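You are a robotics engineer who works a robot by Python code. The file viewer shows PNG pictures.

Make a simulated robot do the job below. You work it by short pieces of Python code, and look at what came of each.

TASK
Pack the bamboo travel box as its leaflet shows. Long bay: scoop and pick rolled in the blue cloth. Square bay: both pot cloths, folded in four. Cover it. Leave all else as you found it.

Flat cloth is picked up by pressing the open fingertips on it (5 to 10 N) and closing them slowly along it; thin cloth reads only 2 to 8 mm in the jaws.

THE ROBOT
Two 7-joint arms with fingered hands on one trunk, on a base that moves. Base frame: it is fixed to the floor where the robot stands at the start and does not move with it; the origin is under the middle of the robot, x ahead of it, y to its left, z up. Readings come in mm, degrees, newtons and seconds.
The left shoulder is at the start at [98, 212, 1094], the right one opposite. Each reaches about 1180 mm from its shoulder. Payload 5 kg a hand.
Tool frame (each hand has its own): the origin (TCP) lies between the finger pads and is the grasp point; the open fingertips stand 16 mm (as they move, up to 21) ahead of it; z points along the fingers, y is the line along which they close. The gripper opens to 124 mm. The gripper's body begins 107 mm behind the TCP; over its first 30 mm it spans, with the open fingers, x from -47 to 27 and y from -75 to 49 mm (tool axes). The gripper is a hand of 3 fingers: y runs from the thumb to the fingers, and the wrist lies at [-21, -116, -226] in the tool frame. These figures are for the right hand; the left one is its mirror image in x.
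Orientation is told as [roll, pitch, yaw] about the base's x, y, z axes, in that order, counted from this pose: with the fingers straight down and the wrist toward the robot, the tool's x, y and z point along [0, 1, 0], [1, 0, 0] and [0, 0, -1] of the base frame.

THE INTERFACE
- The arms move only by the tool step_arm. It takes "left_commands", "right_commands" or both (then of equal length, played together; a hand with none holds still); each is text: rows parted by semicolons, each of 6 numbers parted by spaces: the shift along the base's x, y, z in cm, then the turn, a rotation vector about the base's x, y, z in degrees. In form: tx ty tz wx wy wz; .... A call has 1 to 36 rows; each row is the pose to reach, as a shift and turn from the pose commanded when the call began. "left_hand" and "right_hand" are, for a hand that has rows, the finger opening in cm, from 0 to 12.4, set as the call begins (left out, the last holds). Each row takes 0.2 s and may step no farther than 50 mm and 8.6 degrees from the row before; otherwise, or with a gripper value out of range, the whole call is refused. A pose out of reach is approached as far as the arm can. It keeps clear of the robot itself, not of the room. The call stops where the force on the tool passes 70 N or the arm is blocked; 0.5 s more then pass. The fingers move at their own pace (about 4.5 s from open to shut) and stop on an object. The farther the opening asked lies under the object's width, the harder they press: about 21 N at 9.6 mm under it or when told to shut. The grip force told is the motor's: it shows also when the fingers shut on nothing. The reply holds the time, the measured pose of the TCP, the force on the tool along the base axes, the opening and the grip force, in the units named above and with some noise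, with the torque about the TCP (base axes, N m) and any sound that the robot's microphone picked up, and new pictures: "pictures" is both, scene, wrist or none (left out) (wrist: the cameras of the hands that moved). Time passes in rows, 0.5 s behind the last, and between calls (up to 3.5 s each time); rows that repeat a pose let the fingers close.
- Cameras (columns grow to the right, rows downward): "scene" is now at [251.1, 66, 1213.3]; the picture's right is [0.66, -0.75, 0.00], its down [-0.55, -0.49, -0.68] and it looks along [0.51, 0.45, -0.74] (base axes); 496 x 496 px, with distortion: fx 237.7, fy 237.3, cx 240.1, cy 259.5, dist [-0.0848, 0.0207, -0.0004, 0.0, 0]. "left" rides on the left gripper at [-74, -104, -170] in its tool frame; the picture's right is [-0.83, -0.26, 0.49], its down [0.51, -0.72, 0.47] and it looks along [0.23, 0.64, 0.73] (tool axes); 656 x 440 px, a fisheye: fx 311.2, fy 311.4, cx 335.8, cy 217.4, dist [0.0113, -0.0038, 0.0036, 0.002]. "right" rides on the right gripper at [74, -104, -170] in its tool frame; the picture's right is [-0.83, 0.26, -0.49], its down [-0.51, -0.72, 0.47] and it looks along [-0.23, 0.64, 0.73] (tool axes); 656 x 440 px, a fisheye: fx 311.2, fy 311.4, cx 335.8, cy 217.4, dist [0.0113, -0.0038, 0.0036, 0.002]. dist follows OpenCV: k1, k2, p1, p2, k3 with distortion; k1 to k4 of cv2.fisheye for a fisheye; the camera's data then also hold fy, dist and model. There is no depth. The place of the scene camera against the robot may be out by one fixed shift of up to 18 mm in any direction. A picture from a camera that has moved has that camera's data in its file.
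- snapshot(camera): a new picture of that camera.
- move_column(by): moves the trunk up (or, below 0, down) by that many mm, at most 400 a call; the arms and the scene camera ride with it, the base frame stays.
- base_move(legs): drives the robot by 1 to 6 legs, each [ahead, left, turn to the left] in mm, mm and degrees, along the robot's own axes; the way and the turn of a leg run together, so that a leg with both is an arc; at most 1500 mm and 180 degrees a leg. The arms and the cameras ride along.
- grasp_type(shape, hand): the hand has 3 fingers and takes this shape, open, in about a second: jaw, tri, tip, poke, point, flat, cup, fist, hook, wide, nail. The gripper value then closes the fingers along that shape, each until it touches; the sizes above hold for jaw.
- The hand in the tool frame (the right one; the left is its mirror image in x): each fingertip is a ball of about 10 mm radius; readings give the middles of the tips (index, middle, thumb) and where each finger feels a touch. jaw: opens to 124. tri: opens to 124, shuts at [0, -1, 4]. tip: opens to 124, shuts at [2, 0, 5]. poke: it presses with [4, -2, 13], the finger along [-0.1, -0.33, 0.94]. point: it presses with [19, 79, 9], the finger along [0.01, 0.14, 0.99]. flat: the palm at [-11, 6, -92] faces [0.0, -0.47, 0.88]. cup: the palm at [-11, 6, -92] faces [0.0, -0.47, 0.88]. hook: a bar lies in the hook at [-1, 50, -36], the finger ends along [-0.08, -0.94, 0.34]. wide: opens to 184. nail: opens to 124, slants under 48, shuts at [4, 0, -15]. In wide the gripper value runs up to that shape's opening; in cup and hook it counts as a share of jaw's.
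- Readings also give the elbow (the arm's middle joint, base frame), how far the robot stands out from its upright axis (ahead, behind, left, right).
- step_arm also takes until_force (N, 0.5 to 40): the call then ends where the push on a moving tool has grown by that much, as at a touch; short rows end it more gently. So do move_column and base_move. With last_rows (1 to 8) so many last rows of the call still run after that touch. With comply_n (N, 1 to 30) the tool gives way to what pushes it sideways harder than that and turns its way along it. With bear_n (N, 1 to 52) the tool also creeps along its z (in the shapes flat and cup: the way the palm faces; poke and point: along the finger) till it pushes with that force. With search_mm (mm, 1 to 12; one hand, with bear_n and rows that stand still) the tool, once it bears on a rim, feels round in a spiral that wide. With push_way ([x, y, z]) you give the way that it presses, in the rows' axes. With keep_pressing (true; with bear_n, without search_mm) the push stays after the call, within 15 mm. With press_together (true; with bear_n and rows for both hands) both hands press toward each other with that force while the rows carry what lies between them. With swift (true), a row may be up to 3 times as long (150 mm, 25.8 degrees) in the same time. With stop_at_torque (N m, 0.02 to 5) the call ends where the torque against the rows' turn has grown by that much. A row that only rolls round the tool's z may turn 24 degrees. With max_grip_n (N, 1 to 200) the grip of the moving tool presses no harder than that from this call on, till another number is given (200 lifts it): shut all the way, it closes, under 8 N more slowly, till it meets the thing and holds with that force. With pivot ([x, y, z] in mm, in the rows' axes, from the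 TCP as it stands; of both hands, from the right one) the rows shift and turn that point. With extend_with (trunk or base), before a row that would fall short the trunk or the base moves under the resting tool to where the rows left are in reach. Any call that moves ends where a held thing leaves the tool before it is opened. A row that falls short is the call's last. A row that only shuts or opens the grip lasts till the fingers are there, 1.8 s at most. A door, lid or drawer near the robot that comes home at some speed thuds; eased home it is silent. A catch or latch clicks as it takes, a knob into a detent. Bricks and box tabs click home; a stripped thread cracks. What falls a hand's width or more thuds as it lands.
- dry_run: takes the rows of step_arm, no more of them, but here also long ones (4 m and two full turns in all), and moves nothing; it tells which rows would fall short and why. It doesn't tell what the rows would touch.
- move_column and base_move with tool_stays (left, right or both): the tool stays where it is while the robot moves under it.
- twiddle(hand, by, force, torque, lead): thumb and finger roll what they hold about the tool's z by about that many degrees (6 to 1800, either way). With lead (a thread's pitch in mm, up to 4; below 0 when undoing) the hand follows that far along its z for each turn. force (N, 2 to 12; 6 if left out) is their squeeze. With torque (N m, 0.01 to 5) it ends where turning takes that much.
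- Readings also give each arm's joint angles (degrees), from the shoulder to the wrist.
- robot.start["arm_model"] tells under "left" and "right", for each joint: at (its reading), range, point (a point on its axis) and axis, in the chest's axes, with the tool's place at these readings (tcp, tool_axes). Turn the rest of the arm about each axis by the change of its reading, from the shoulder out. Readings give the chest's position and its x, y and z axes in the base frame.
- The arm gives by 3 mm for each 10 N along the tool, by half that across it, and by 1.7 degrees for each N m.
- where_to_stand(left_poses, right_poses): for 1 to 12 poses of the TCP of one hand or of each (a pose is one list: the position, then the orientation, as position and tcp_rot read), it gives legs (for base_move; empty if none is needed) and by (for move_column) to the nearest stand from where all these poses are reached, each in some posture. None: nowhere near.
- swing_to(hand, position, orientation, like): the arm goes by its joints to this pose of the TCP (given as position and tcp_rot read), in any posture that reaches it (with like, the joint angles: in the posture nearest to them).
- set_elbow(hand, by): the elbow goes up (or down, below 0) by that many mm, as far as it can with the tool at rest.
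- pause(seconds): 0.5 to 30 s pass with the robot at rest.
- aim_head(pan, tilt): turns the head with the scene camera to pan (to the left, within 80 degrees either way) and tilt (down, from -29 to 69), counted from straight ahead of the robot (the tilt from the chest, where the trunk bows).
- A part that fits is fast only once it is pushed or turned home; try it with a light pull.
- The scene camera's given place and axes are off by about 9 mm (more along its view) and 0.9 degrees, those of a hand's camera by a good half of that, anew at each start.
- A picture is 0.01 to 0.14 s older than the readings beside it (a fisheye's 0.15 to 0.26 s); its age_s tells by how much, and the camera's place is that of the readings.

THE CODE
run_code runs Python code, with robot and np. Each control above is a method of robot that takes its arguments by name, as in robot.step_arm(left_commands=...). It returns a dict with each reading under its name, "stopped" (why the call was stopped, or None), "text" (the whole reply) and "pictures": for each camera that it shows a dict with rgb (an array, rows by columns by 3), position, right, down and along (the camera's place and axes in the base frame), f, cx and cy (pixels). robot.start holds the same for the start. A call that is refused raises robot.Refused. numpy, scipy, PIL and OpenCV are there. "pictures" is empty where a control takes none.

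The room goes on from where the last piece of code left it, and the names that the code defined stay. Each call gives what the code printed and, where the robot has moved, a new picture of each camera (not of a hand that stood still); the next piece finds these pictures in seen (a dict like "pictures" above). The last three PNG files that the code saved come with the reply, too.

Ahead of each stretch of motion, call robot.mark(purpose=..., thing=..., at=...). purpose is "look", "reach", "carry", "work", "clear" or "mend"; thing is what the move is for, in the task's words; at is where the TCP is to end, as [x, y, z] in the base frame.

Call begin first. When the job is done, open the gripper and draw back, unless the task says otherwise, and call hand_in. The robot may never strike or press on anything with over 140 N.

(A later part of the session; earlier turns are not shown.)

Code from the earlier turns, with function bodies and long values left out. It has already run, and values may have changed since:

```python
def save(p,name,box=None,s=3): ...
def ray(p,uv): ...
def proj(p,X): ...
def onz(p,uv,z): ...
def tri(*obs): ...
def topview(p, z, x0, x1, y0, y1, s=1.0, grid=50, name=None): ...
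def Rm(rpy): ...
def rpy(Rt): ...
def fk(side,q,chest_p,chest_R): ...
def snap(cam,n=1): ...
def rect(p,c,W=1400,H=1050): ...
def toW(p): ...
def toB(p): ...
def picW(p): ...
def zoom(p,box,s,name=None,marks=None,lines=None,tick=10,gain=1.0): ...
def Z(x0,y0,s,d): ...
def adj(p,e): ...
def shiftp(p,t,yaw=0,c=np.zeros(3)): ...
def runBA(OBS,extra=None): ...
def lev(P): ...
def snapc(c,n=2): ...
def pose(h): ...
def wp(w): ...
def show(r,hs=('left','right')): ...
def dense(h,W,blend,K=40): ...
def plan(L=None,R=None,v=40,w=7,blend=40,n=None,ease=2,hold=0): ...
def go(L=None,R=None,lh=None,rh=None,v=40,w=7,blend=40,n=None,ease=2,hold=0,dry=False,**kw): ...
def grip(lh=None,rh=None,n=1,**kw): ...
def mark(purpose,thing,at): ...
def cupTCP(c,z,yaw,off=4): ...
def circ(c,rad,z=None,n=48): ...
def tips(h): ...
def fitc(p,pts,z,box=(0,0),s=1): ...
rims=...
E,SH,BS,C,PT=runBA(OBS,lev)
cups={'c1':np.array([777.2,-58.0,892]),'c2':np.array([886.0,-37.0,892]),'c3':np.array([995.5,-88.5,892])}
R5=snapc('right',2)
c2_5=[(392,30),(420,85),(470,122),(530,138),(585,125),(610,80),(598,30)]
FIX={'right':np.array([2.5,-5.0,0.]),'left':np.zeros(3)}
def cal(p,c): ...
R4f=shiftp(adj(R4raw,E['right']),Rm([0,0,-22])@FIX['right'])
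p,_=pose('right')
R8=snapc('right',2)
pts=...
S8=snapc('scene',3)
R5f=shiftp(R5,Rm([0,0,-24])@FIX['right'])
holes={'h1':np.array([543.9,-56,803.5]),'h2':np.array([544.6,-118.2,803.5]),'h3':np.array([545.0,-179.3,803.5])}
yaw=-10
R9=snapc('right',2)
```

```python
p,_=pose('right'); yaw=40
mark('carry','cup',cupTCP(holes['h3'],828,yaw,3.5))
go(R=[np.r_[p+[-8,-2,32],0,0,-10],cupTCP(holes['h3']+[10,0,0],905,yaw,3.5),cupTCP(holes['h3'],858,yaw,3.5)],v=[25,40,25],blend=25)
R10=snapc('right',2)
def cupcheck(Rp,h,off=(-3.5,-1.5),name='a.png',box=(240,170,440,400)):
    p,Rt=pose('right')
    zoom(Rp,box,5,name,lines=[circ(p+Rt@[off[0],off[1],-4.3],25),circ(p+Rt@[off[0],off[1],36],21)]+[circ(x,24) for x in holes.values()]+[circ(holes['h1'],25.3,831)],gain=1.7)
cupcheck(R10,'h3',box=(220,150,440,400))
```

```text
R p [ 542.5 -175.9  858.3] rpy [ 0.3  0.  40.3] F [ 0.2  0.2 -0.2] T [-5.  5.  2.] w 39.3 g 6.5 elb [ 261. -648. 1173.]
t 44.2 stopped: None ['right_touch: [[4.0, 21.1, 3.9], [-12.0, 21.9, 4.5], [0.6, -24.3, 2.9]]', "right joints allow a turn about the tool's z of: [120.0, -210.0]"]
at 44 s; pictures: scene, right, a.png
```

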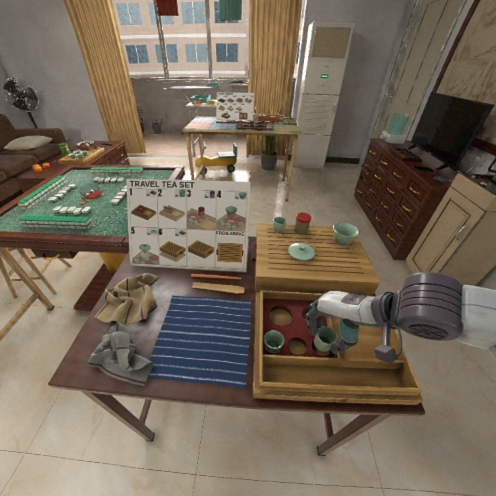

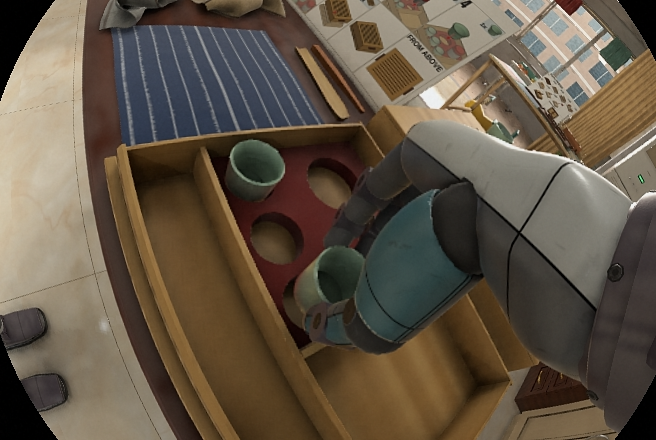

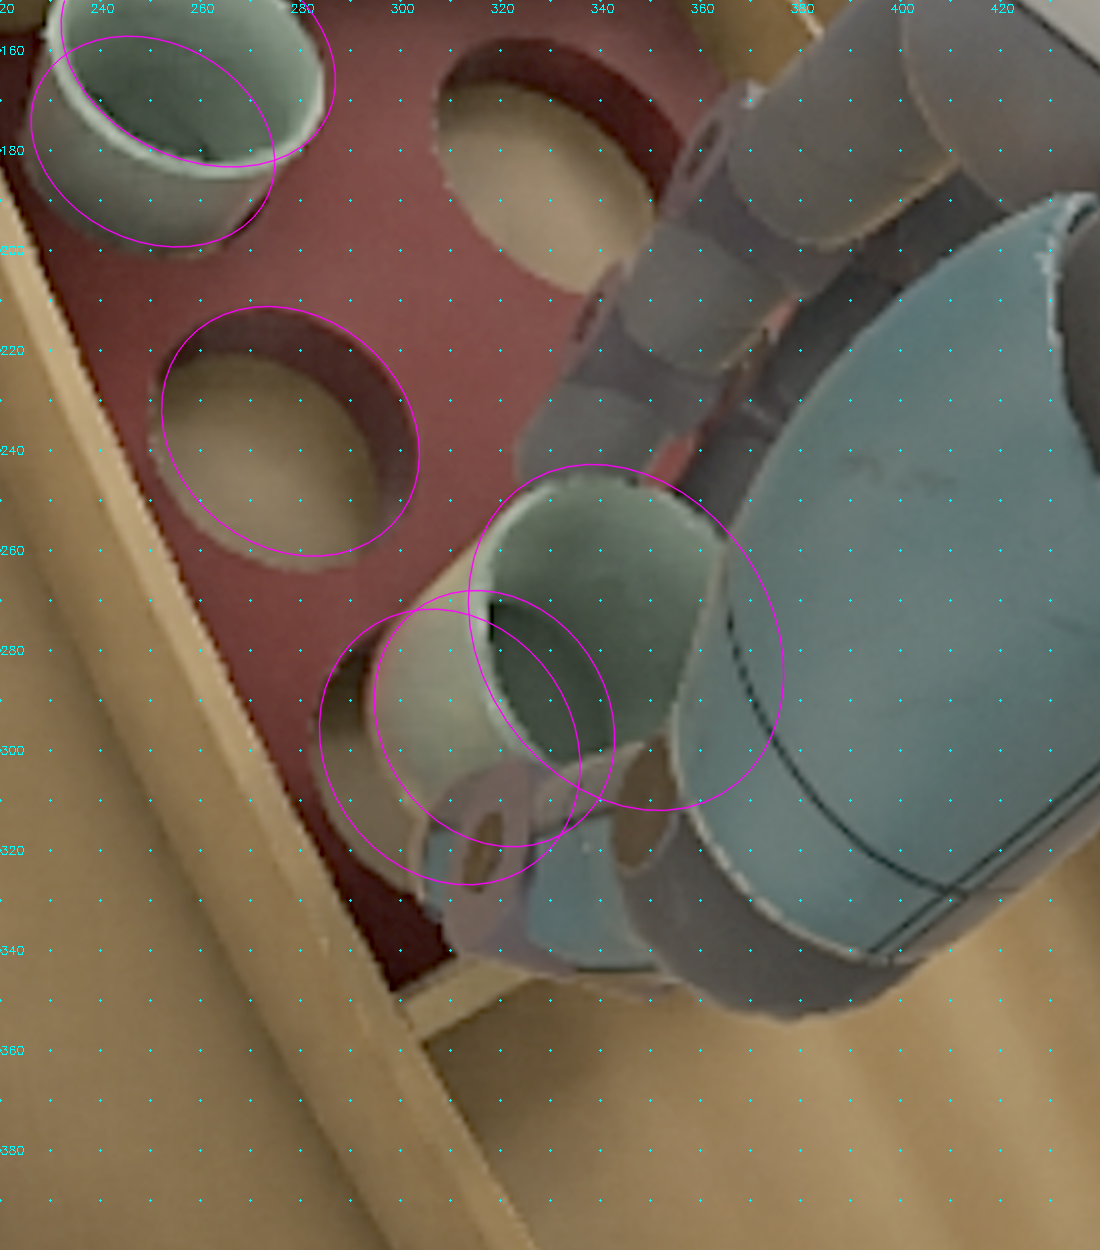

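```python
h=holes['h3']+[-0.5,-0.3,0]
go(R=[cupTCP(h,823,yaw,3.3)],v=5,until_force=3,ease=1)
R10=snapc('right',2)
zoom(R10,(240,170,420,380),4,'a.png',gain=1.7);
```

```text
R p [ 543.2 -177.1  827.1] rpy [ 0.3  0.  39.8] F [ 2.7 -0.1  0.4] T [0. 7. 8.] w 40.0 g 8.6 elb [ 262. -645. 1159.]
t 46.6 stopped: stopped in row 9 (right hand): the force on the tool changed by as much as was asked; the commanded pose now lies on the row's line, as far along as the tool got ['right_touch: [[3.8, 21.5, 4.3], [-11.9, 22.8, 4.3], [1.0, -28.3, 3.5]]', "right joints allow a turn about the tool's z of: [120.0, -210.0]", "stopped in row 9 (right hand): the force on the tool changed by as much as was asked; the commanded pose now lies on the row's line, as far along as the tool got"]
at 47 s; pictures: scene, right, a.png
```

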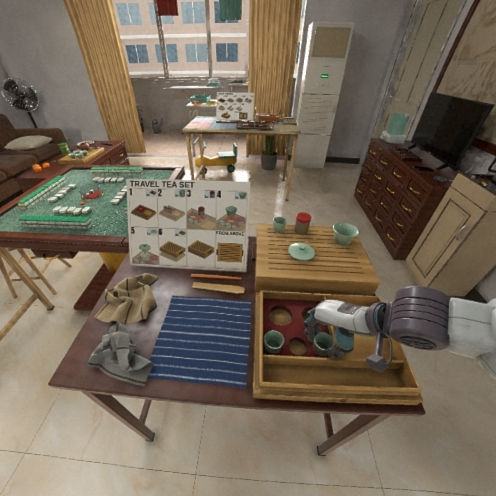

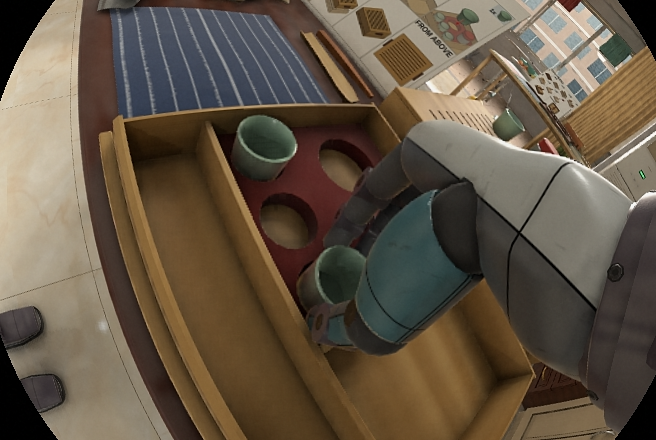

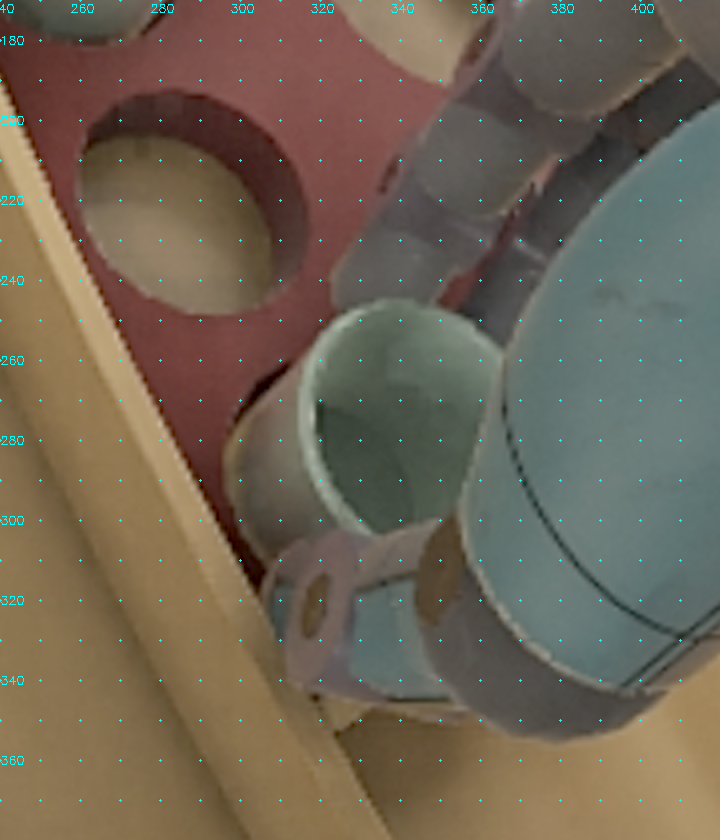

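```python
p,Rt=pose('right')
mark('clear','cup',np.r_[p[:2],870])
q=p+Rt@[0,3,0]
go(R=[np.r_[q,0,0,yaw],np.r_[q+[0,0,6],0,0,yaw],np.r_[q+[2,1,30],0,0,yaw]],rh=48,v=[1.2,5,14],blend=2,ease=0.5)
yaw=-15
mark('reach','cup',cupTCP(cups['c3'],888.5,yaw,3))
go(R=[[600,-150,925,0,0,30],cupTCP(cups['c3']-[25,0,0],945,yaw,3),cupTCP(cups['c3'],925,yaw,3)],v=[40,45,25],blend=40,rh=66)
R11=snapc('right',2)
zoom(R11,(220,150,520,420),4,'a.png',gain=1.4,lines=[circ(cups['c3'],25.3)],marks=tips('right'))
S11=snapc('scene',2); zoom(S11,(250,280,345,375),6,'b.png',gain=1.5);
```

```text
R p [ 546.9 -174.6  857.1] rpy [-0.4 -0.1 39.8] F [-0.1  0.4  0.2] T [-6. -2. -2.] w 48.6 g 0.1 elb [ 263. -646. 1168.]
t 48.3 stopped: None ["right joints allow a turn about the tool's z of: [120.0, -210.0]"]
R p [991.3 -78.8 925.1] rpy [  0.1   0.2 -14.5] F [-0.3  0.2 -0.1] T [-1. -6.  1.] w 64.2 g 0.0 elb [ 526. -345. 1167.]
t 51.7 stopped: None ["right joints allow a turn about the tool's z of: [60.0, -90.0]"]
at 52 s; pictures: scene, right, a.png, b.png
```

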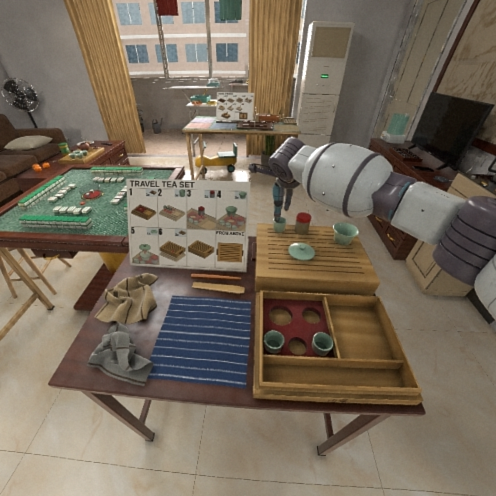

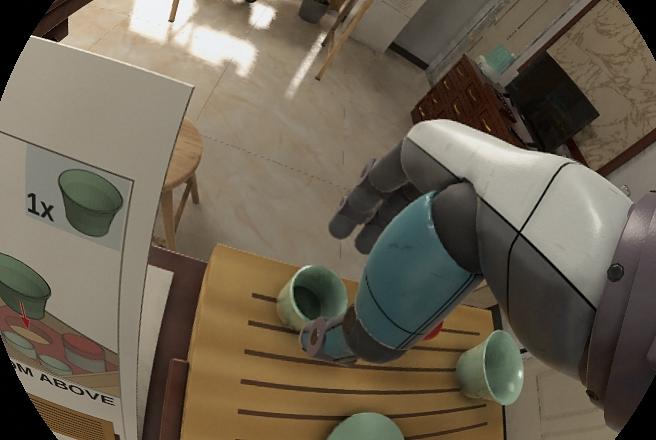

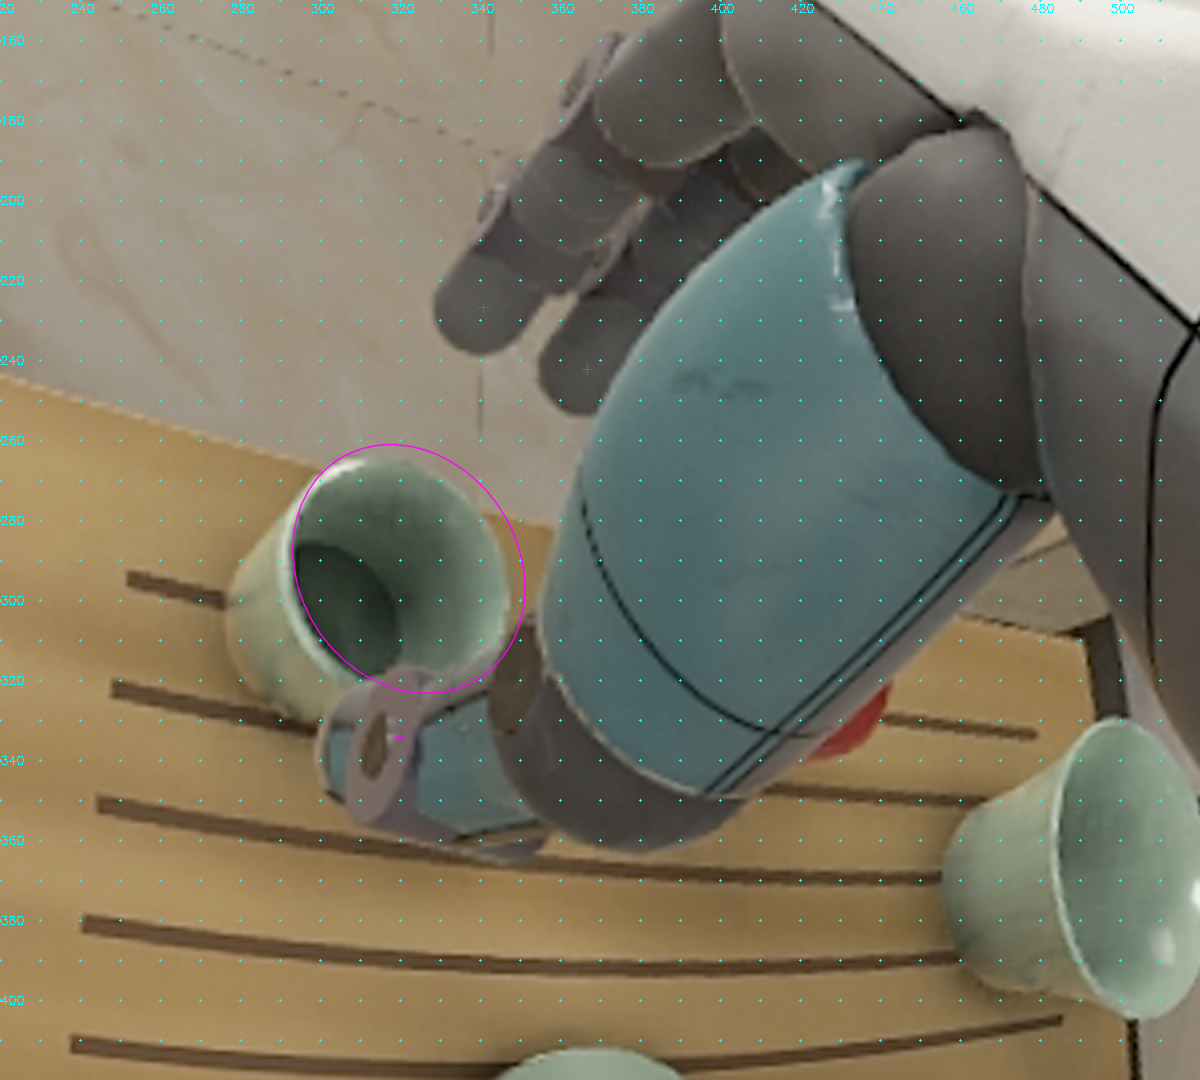

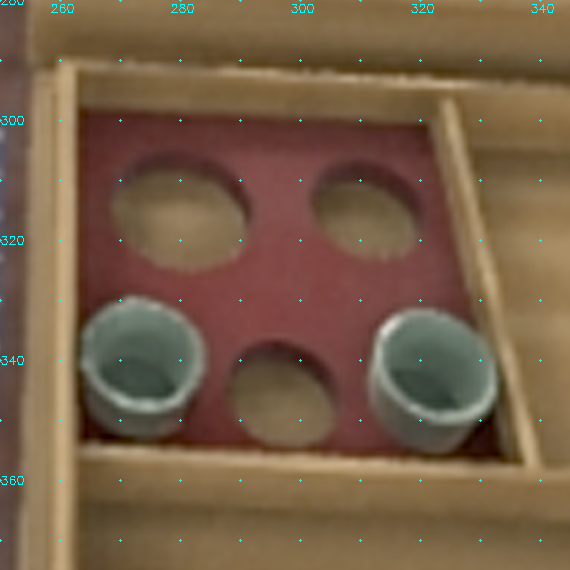

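```python
pts=[(283,550),(292,500),(325,467),(380,458),(440,478),(490,535),(510,600),(495,655),(300,630)]
for z in (889,893): print(fitc(R11,pts,z,(220,150),4))
c=fitc(R11,pts,891,(220,150),4)[0]
go(R=[cupTCP(c,887,yaw,3)],v=18)
r=grip(rh=35,max_grip_n=9)
assert 37<r['right_gripper_width']<45
R12a=snapc('right',1)
p,_=pose('right'); 
mark('carry','cup',cupTCP(holes['h2'],828,-35,3.3))
go(R=[np.r_[p+[-8,0,45],0,0,yaw],[700,-100,925,0,0,-28],cupTCP(holes['h2']+[5,0,0],910,-35,3.3),cupTCP(holes['h2'],866,-35,3.3)],v=[25,42,42,25],blend=25)
yaw=-35
R12=snapc('right',2)
cupcheck(R12,'h2',box=(220,170,420,390))
```

```text
(array([989.2, -81.9, 889. ]), np.float64(25.0), np.float64(0.7))
(array([987.6, -79.9, 893. ]), np.float64(24.5), np.float64(0.7))
R p [989.4 -78.9 887. ] rpy [  0.1   0.1 -15. ] F [ 0.   0.1 -0.1] T [-1. -1.  0.] w 64.2 g 0.0 elb [ 525. -341. 1150.]
t 52.9 stopped: None ["right joints allow a turn about the tool's z of: [60.0, -90.0]"]
R p [989.5 -78.9 887.1] rpy [  0.1   0.1 -15. ] F [ 0.1  0.1 -0.3] T [ 1. -1.  1.] w 40.9 g 9.1 elb [ 525. -341. 1150.]
t 54.5 stopped: None ['right_touch: [[5.2, 20.4, 4.4], [-13.8, 21.6, 4.1], [-0.5, -23.9, 3.4]]', "right joints allow a turn about the tool's z of: [60.0, -90.0]"]
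R p [ 545.4 -116.1  865.8] rpy [ -0.1  -0.2 -35.1] F [ 0.1 -0.3 -0.2] T [6. 4. 3.] w 40.6 g 9.1 elb [ 449. -501. 1175.]
t 58.0 stopped: None ['right_touch: [[4.7, 20.1, 5.1], [-13.8, 22.1, 4.2], [-1.6, -23.1, 2.7]]', "right joints allow a turn about the tool's z of: [40.0, -100.0]"]
at 58 s; pictures: scene, right, a.png
```

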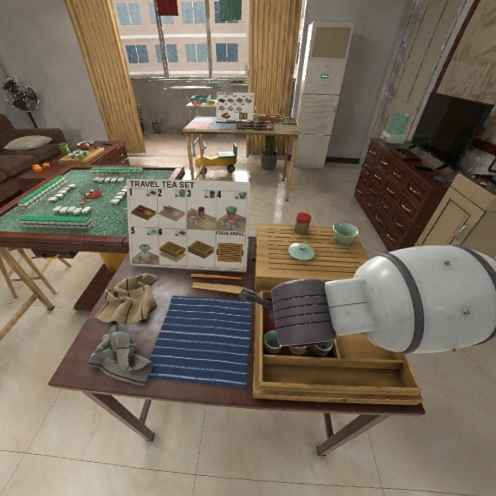

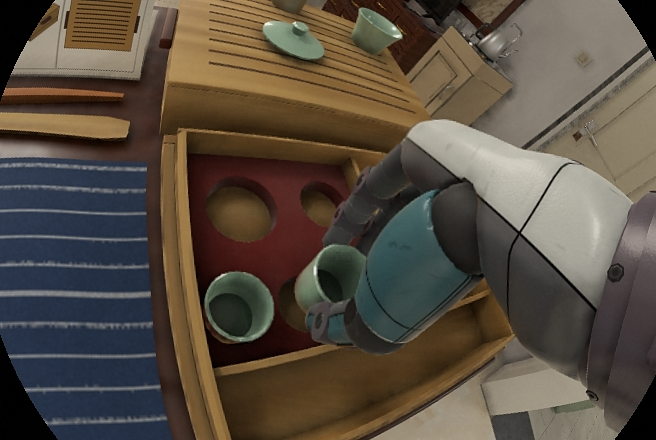

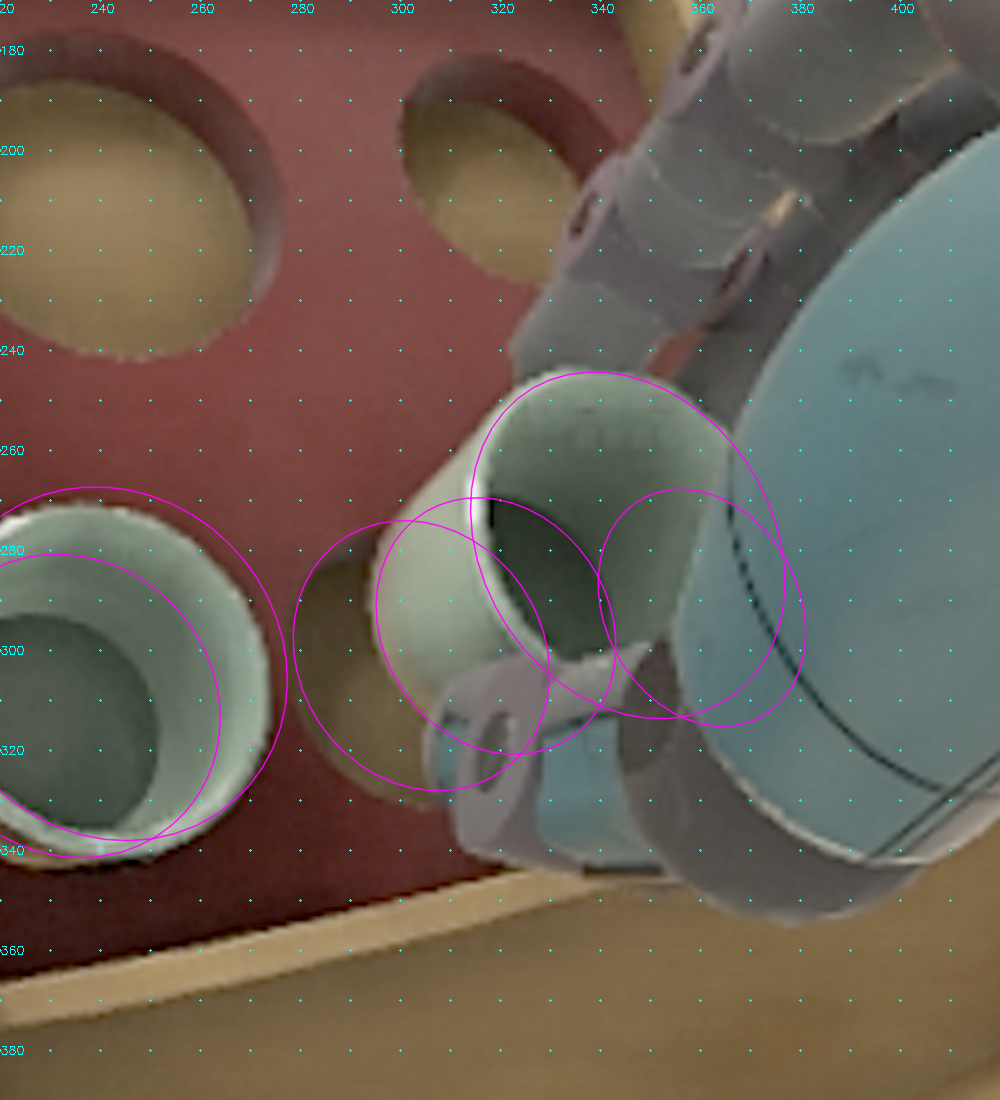

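```python
f=fitc(R12,[(293,650),(305,720),(360,785),(410,803),(335,548),(302,590)],803.5,(220,170),5); print(f)
fb=fitc(R12,[(0,50),(90,30),(200,65),(270,150),(280,240),(230,330),(130,361),(0,315)],803.5,(220,170),5)
fc=fitc(R12,[(398,130),(425,75),(490,53),(570,85),(615,140),(425,215),(480,265),(535,285)],803.5,(220,170),5); print(fb,fc)
h=np.array([542.0,-117.8,803.5])
go(R=[cupTCP(h,852,yaw,3.3),cupTCP(h,822,yaw,3.3)],v=5,blend=3,until_force=3,ease=1)
R10=snapc('right',2)
zoom(R10,(240,170,420,380),4,'a.png',gain=1.7);
```

```text
(array([ 542.5, -118.3,  803.5]), np.float64(25.1), np.float64(0.6))
(array([635. , -77.3, 803.5]), np.float64(34.1), np.float64(0.9)) (array([ 641.7, -166.5,  803.5]), np.float64(28.2), np.float64(0.6))
R p [ 544.6 -114.4  824.9] rpy [ -0.1  -0.1 -35.1] F [ 0.9 -0.3  0.5] T [4. 1. 3.] w 40.6 g 8.8 elb [ 447. -496. 1152.]
t 60.7 stopped: stopped in row 10 (right hand): the force on the tool changed by as much as was asked; the commanded pose now lies on the row's line, as far along as the tool got ['right_touch: [[4.5, 20.1, 3.5], [-14.7, 21.4, 3.5], [-0.5, -23.4, 3.3]]', "right joints allow a turn about the tool's z of: [40.0, -100.0]", "stopped in row 10 (right hand): the force on the tool changed by as much as was asked; the commanded pose now lies on the row's line, as far along as the tool got"]
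at 61 s; pictures: scene, right, a.png
```

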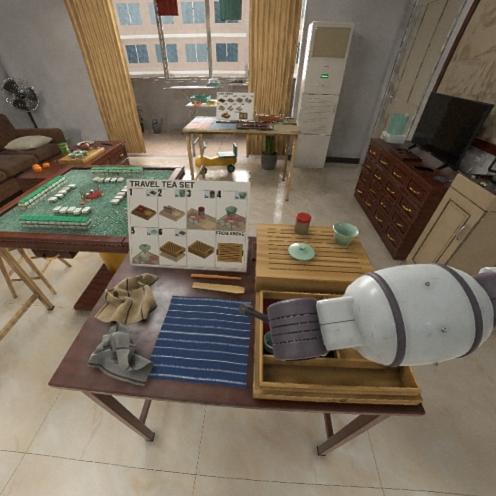

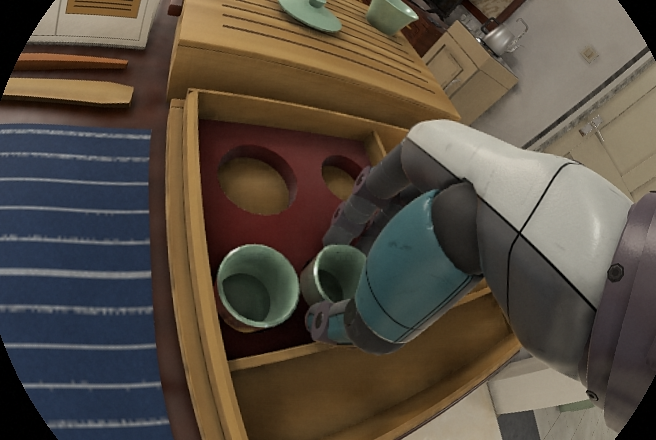

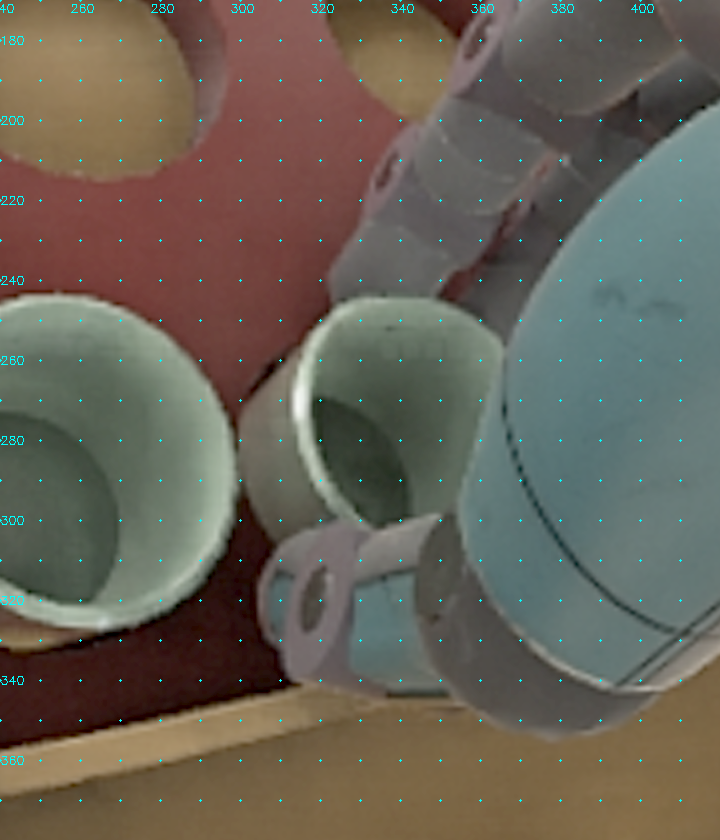

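```python
p,Rt=pose('right')
mark('clear','cup',np.r_[p[:2],870])
q=p+Rt@[0,0.5,0]
go(R=[np.r_[q,0,0,yaw],np.r_[q+[0,0,6],0,0,yaw],np.r_[q+[1,0,30],0,0,yaw]],rh=47,v=[0.3,5,14],blend=0,ease=0.5)
yaw=-15; cad=np.array([985,-164.5,914])
mark('reach','tea caddy',cupTCP(cad,894,yaw,3))
go(R=[[590,-125,935,0,0,-32],cupTCP(cad-[40,0,0],960,yaw,3),cupTCP(cad,945,yaw,3)],v=[40,45,25],blend=40,rh=74)
R13=snapc('right',2)
zoom(R13,(220,150,520,420),4,'a.png',gain=1.4,lines=[circ(cad,25),circ(cad,26,850)],marks=tips('right'))
S11=snapc('scene',2); zoom(S11,(250,280,345,375),6,'b.png',gain=1.5);
```

```text
R p [ 545.6 -114.8  855. ] rpy [  0.    0.  -35.1] F [0.5 0.7 0.2] T [-8.  9. -4.] w 46.6 g 0.1 elb [ 446. -501. 1164.]
t 62.6 stopped: None ["right joints allow a turn about the tool's z of: [40.0, -100.0]"]
R p [ 986.3 -161.8  945.9] rpy [  0.2   0.3 -14.9] F [-0.1  0.   0.1] T [-1. -3.  0.] w 71.7 g 0.0 elb [ 509. -406. 1225.]
t 65.8 stopped: None ["right joints allow a turn about the tool's z of: [80.0, -90.0]"]
at 66 s; pictures: scene, right, a.png, b.png
```

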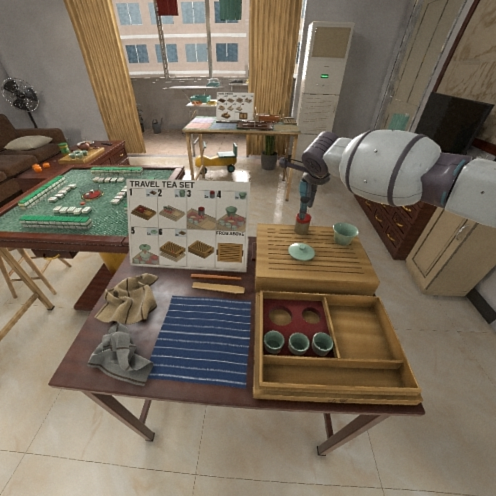

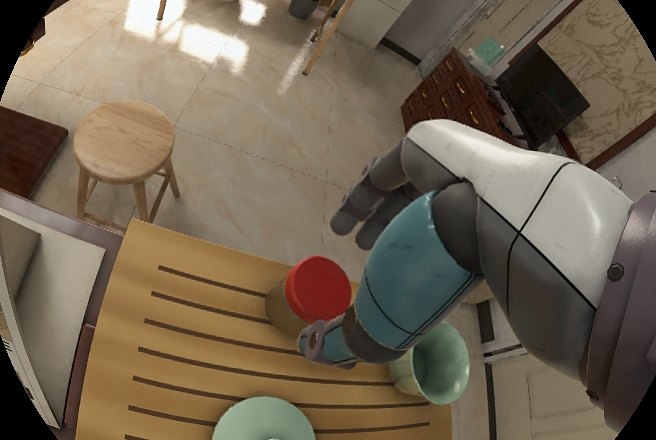

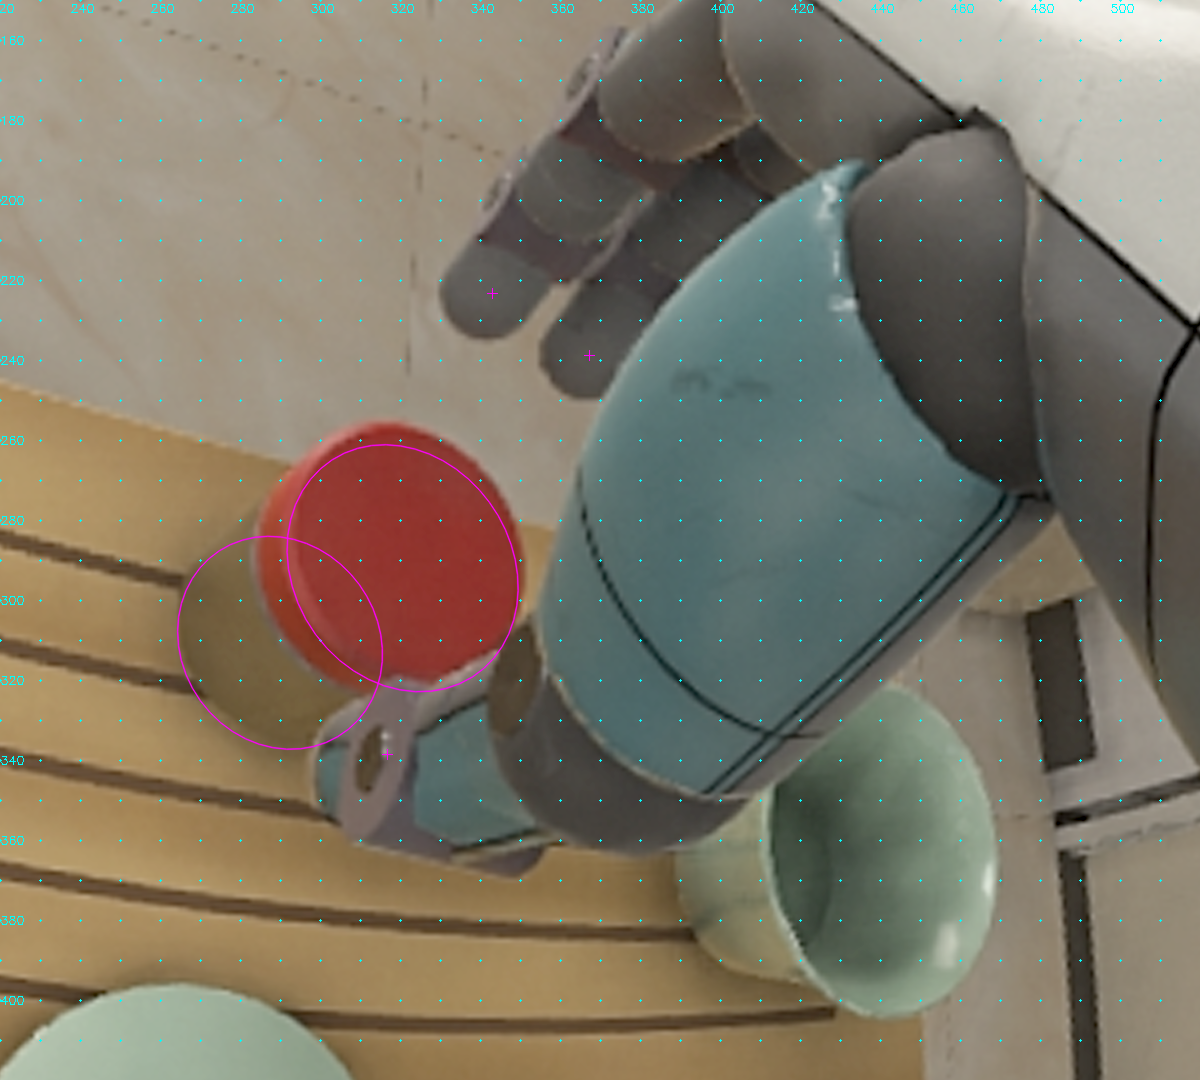

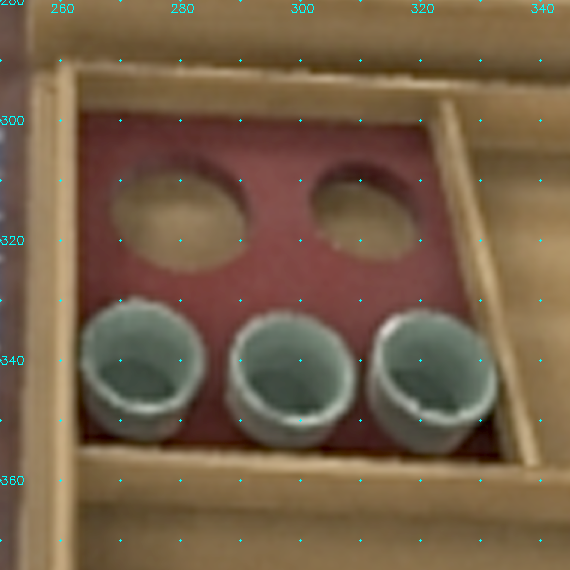

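```python
g13=[(768,830),(772,880),(790,935),(830,990),(885,1016),(940,1003),(985,940),(997,860),(980,770),(940,710),(895,686)]
g11=[(1052,880),(1060,800),(1085,735),(1115,718),(1160,745),(1070,960),(1105,1005),(1145,1018),(1185,990)]
for z in (894,897,900): print(fitc(R13,g13,z,(220,150),4),fitc(R11,g11,z,(220,150),4))
print(fitc(R13,[(677,870),(690,920),(735,965),(790,980)],849,(220,150),4))
cad=np.array([985.5,-164,914])
go(R=[cupTCP(cad,893,yaw,3)],v=18)
r=grip(rh=38,max_grip_n=12)
assert 40<r['right_gripper_width']<52
p,_=pose('right'); hC=np.array([641.7,-166.8,803.5])
mark('carry','tea caddy',cupTCP(hC,831,yaw,3.3))
go(R=[np.r_[p+[-5,0,52],0,0,yaw],cupTCP(hC+[20,0,0],940,yaw,3.3),cupTCP(hC,868,yaw,3.3)],v=[25,42,25],blend=25)
R14=snapc('right',2)
p,Rt=pose('right')
zoom(R14,(220,170,420,390),5,'a.png',lines=[circ(p+Rt@[-3.3,-1,-21],26.5),circ(p+Rt@[-3.3,-1,43],26),circ(hC,28.2),circ([635,-77.5,803.5],34)],gain=1.7);
```

```text
(array([ 942.6, -317.7,  894. ]), np.float64(45.1), np.float64(1.0)) (array([ 938.7, -321.3,  894. ]), np.float64(45.4), np.float64(2.5))
(array([ 942. , -314.4,  897. ]), np.float64(44.5), np.float64(1.0)) (array([ 938.2, -316.3,  897. ]), np.float64(44.7), np.float64(2.5))
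(array([ 941.5, -311. ,  900. ]), np.float64(43.9), np.float64(1.0)) (array([ 937.7, -311.3,  900. ]), np.float64(44.1), np.float64(2.4))
(array([ 947.5, -318. ,  849. ]), np.float64(37.6), np.float64(0.7))
R p [ 986.5 -160.9  891.9] rpy [ -0.2  -0.4 -14.9] F [ 0.1 -0.   0.3] T [1. 4. 4.] w 71.7 g 0.0 elb [ 511. -400. 1199.]
t 67.2 stopped: None ["right joints allow a turn about the tool's z of: [70.0, -90.0]"]
R p [ 986.5 -160.9  892.2] rpy [ -0.2  -0.4 -14.9] F [-0.2 -0.1  0.2] T [0. 0. 3.] w 43.9 g 11.6 elb [ 511. -400. 1199.]
t 68.6 stopped: None ['right_touch: [[4.7, 24.6, 4.9], [-13.2, 26.2, 4.0], [-0.8, -24.6, 3.4]]', "right joints allow a turn about the tool's z of: [70.0, -90.0]"]
R p [ 642.2 -163.4  867.4] rpy [  0.    0.3 -15. ] F [ 0.1 -0.  -1.2] T [1. 1. 2.] w 44.2 g 11.5 elb [ 394. -565. 1198.]
t 72.0 stopped: None ['right_touch: [[4.9, 24.5, 5.5], [-11.7, 25.9, 5.2], [-0.8, -23.8, 2.0]]', "right joints allow a turn about the tool's z of: [80.0, -250.0]"]
at 72 s; pictures: scene, right, a.png
```

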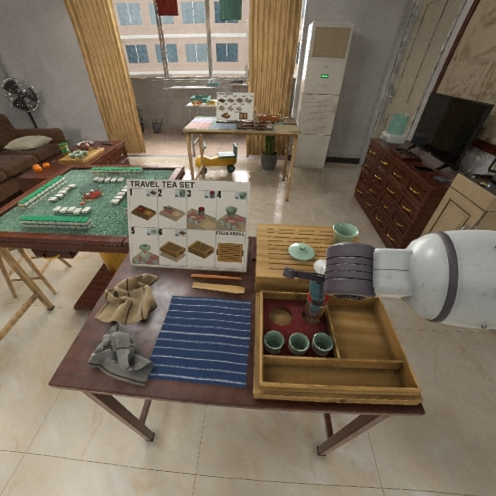

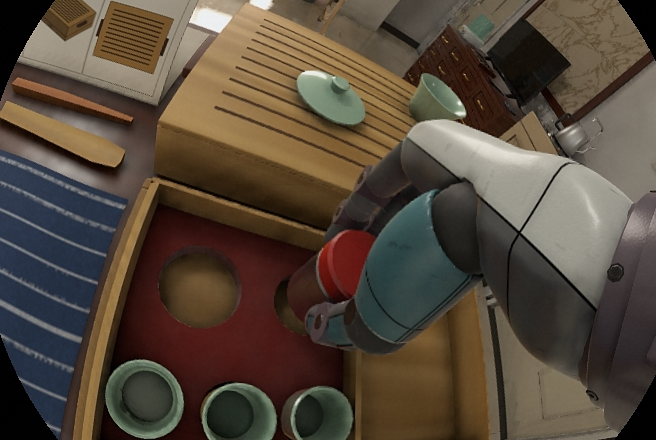

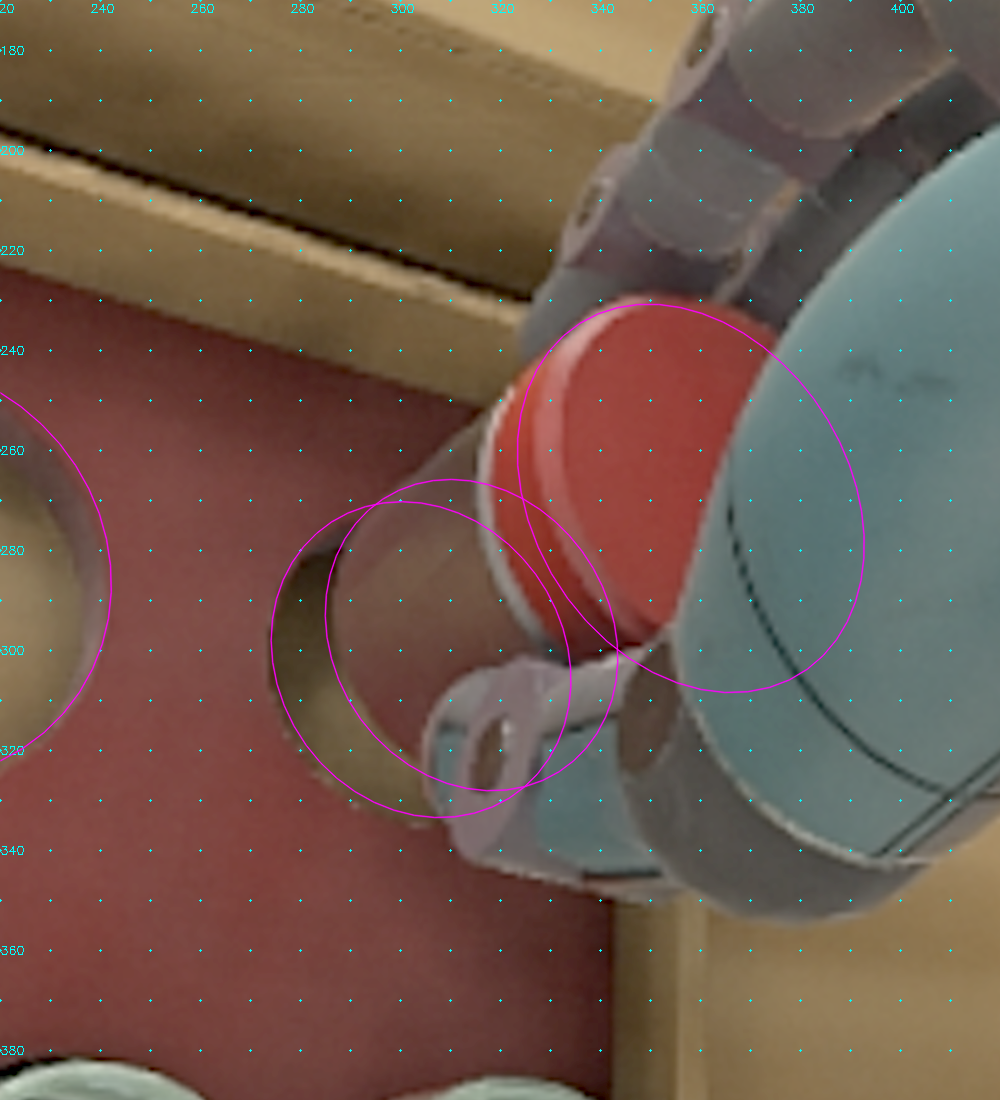

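```python
h=hC+[-1.3,0.8,0]
go(R=[cupTCP(h,852,yaw,3.3),cupTCP(h,825,yaw,3.3)],v=5,blend=3,until_force=4,ease=1)
R10=snapc('right',2)
zoom(R10,(240,170,420,380),4,'a.png',gain=1.7);
```

```text
R p [ 641.5 -162.8  830.3] rpy [  0.3  -0.3 -14.9] F [-0.1 -0.1 -0.7] T [ 3. -6.  2.] w 44.5 g 12.0 elb [ 395. -561. 1178.]
t 74.6 stopped: stopped in row 10 (right hand): the force on the tool changed by as much as was asked; the commanded pose now lies on the row's line, as far along as the tool got ['right_touch: [[5.6, 23.7, 5.2], [-11.4, 26.4, 4.5], [-1.0, -25.3, 3.3]]', "right joints allow a turn about the tool's z of: [80.0, -70.0]", "stopped in row 10 (right hand): the force on the tool changed by as much as was asked; the commanded pose now lies on the row's line, as far along as the tool got"]
at 75 s; pictures: scene, right, a.png
```

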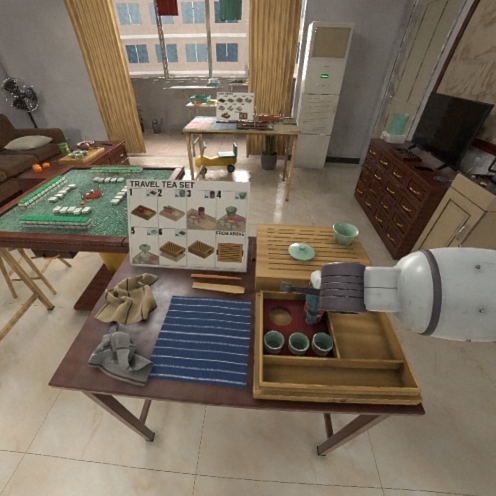

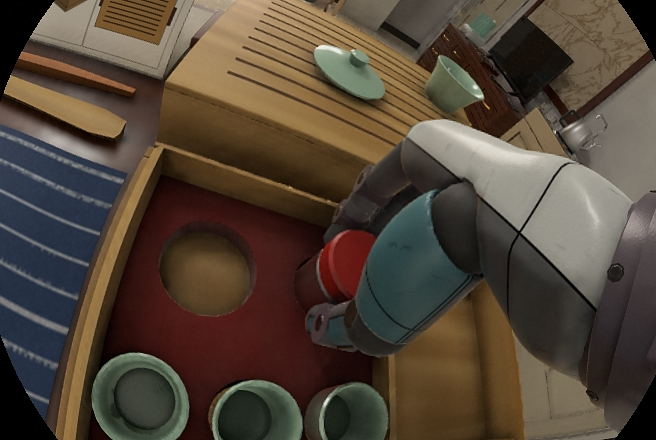

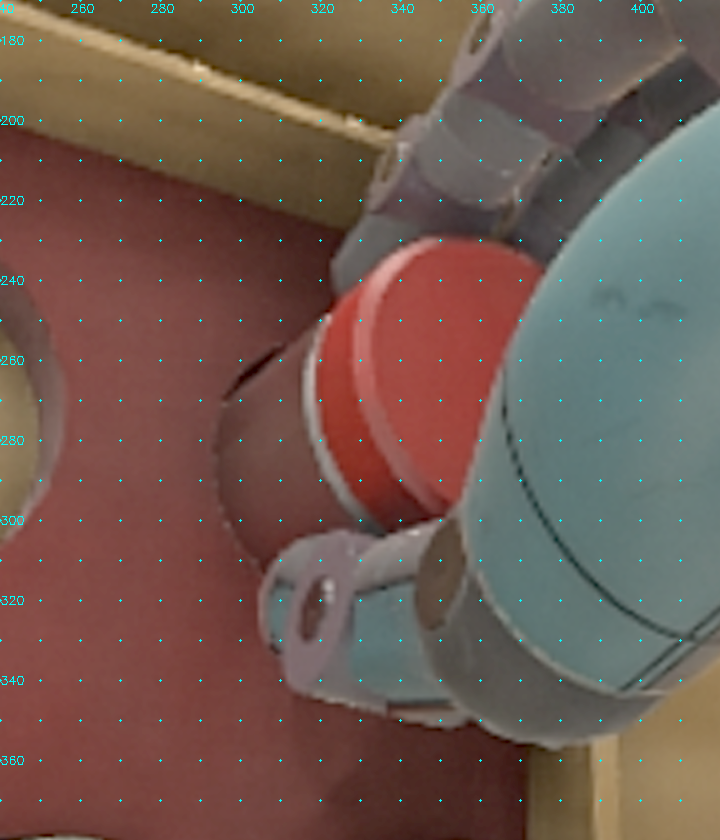

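```python
p,Rt=pose('right')
mark('clear','tea caddy',np.r_[p[:2],880])
q=p+Rt@[0,-0.5,0]
go(R=[np.r_[q,0,0,yaw],np.r_[q+[0,0,6],0,0,yaw],np.r_[q+[0,0,42],0,0,yaw]],rh=54,v=[0.25,6,16],blend=0,ease=0.5)
gai=np.array([940,-313,898]); yaw=-25
mark('reach','gaiwan bowl',cupTCP(gai,890,yaw,3))
go(R=[[680,-180,935,0,0,-17],cupTCP(gai-[30,0,0],945,yaw,3),cupTCP(gai,930,yaw,3)],v=[30,36,20],blend=40,rh=112)
R15=snapc('right',2)
zoom(R15,(200,150,480,420),4,'a.png',gain=1.4,lines=[circ(gai,44.3),circ(gai,29,850)],marks=tips('right'))
S11=snapc('scene',2); zoom(S11,(250,280,345,375),6,'b.png',gain=1.5);
```

```text
R p [ 640.8 -163.3  871.5] rpy [ -0.4   0.1 -15.4] F [ 0.2  0.1 -0.1] T [0. 2. 1.] w 53.4 g 0.1 elb [ 396. -563. 1200.]
t 76.4 stopped: None ["right joints allow a turn about the tool's z of: [80.0, -250.0]"]
R p [ 941.1 -310.   930.5] rpy [  0.1   0.  -24.7] F [-0.1  0.   0.4] T [0. 2. 0.] w 111.8 g 0.0 elb [ 451. -506. 1223.]
t 79.7 stopped: None ["right joints allow a turn about the tool's z of: [100.0, -110.0]"]
at 80 s; pictures: scene, right, a.png, b.png
```

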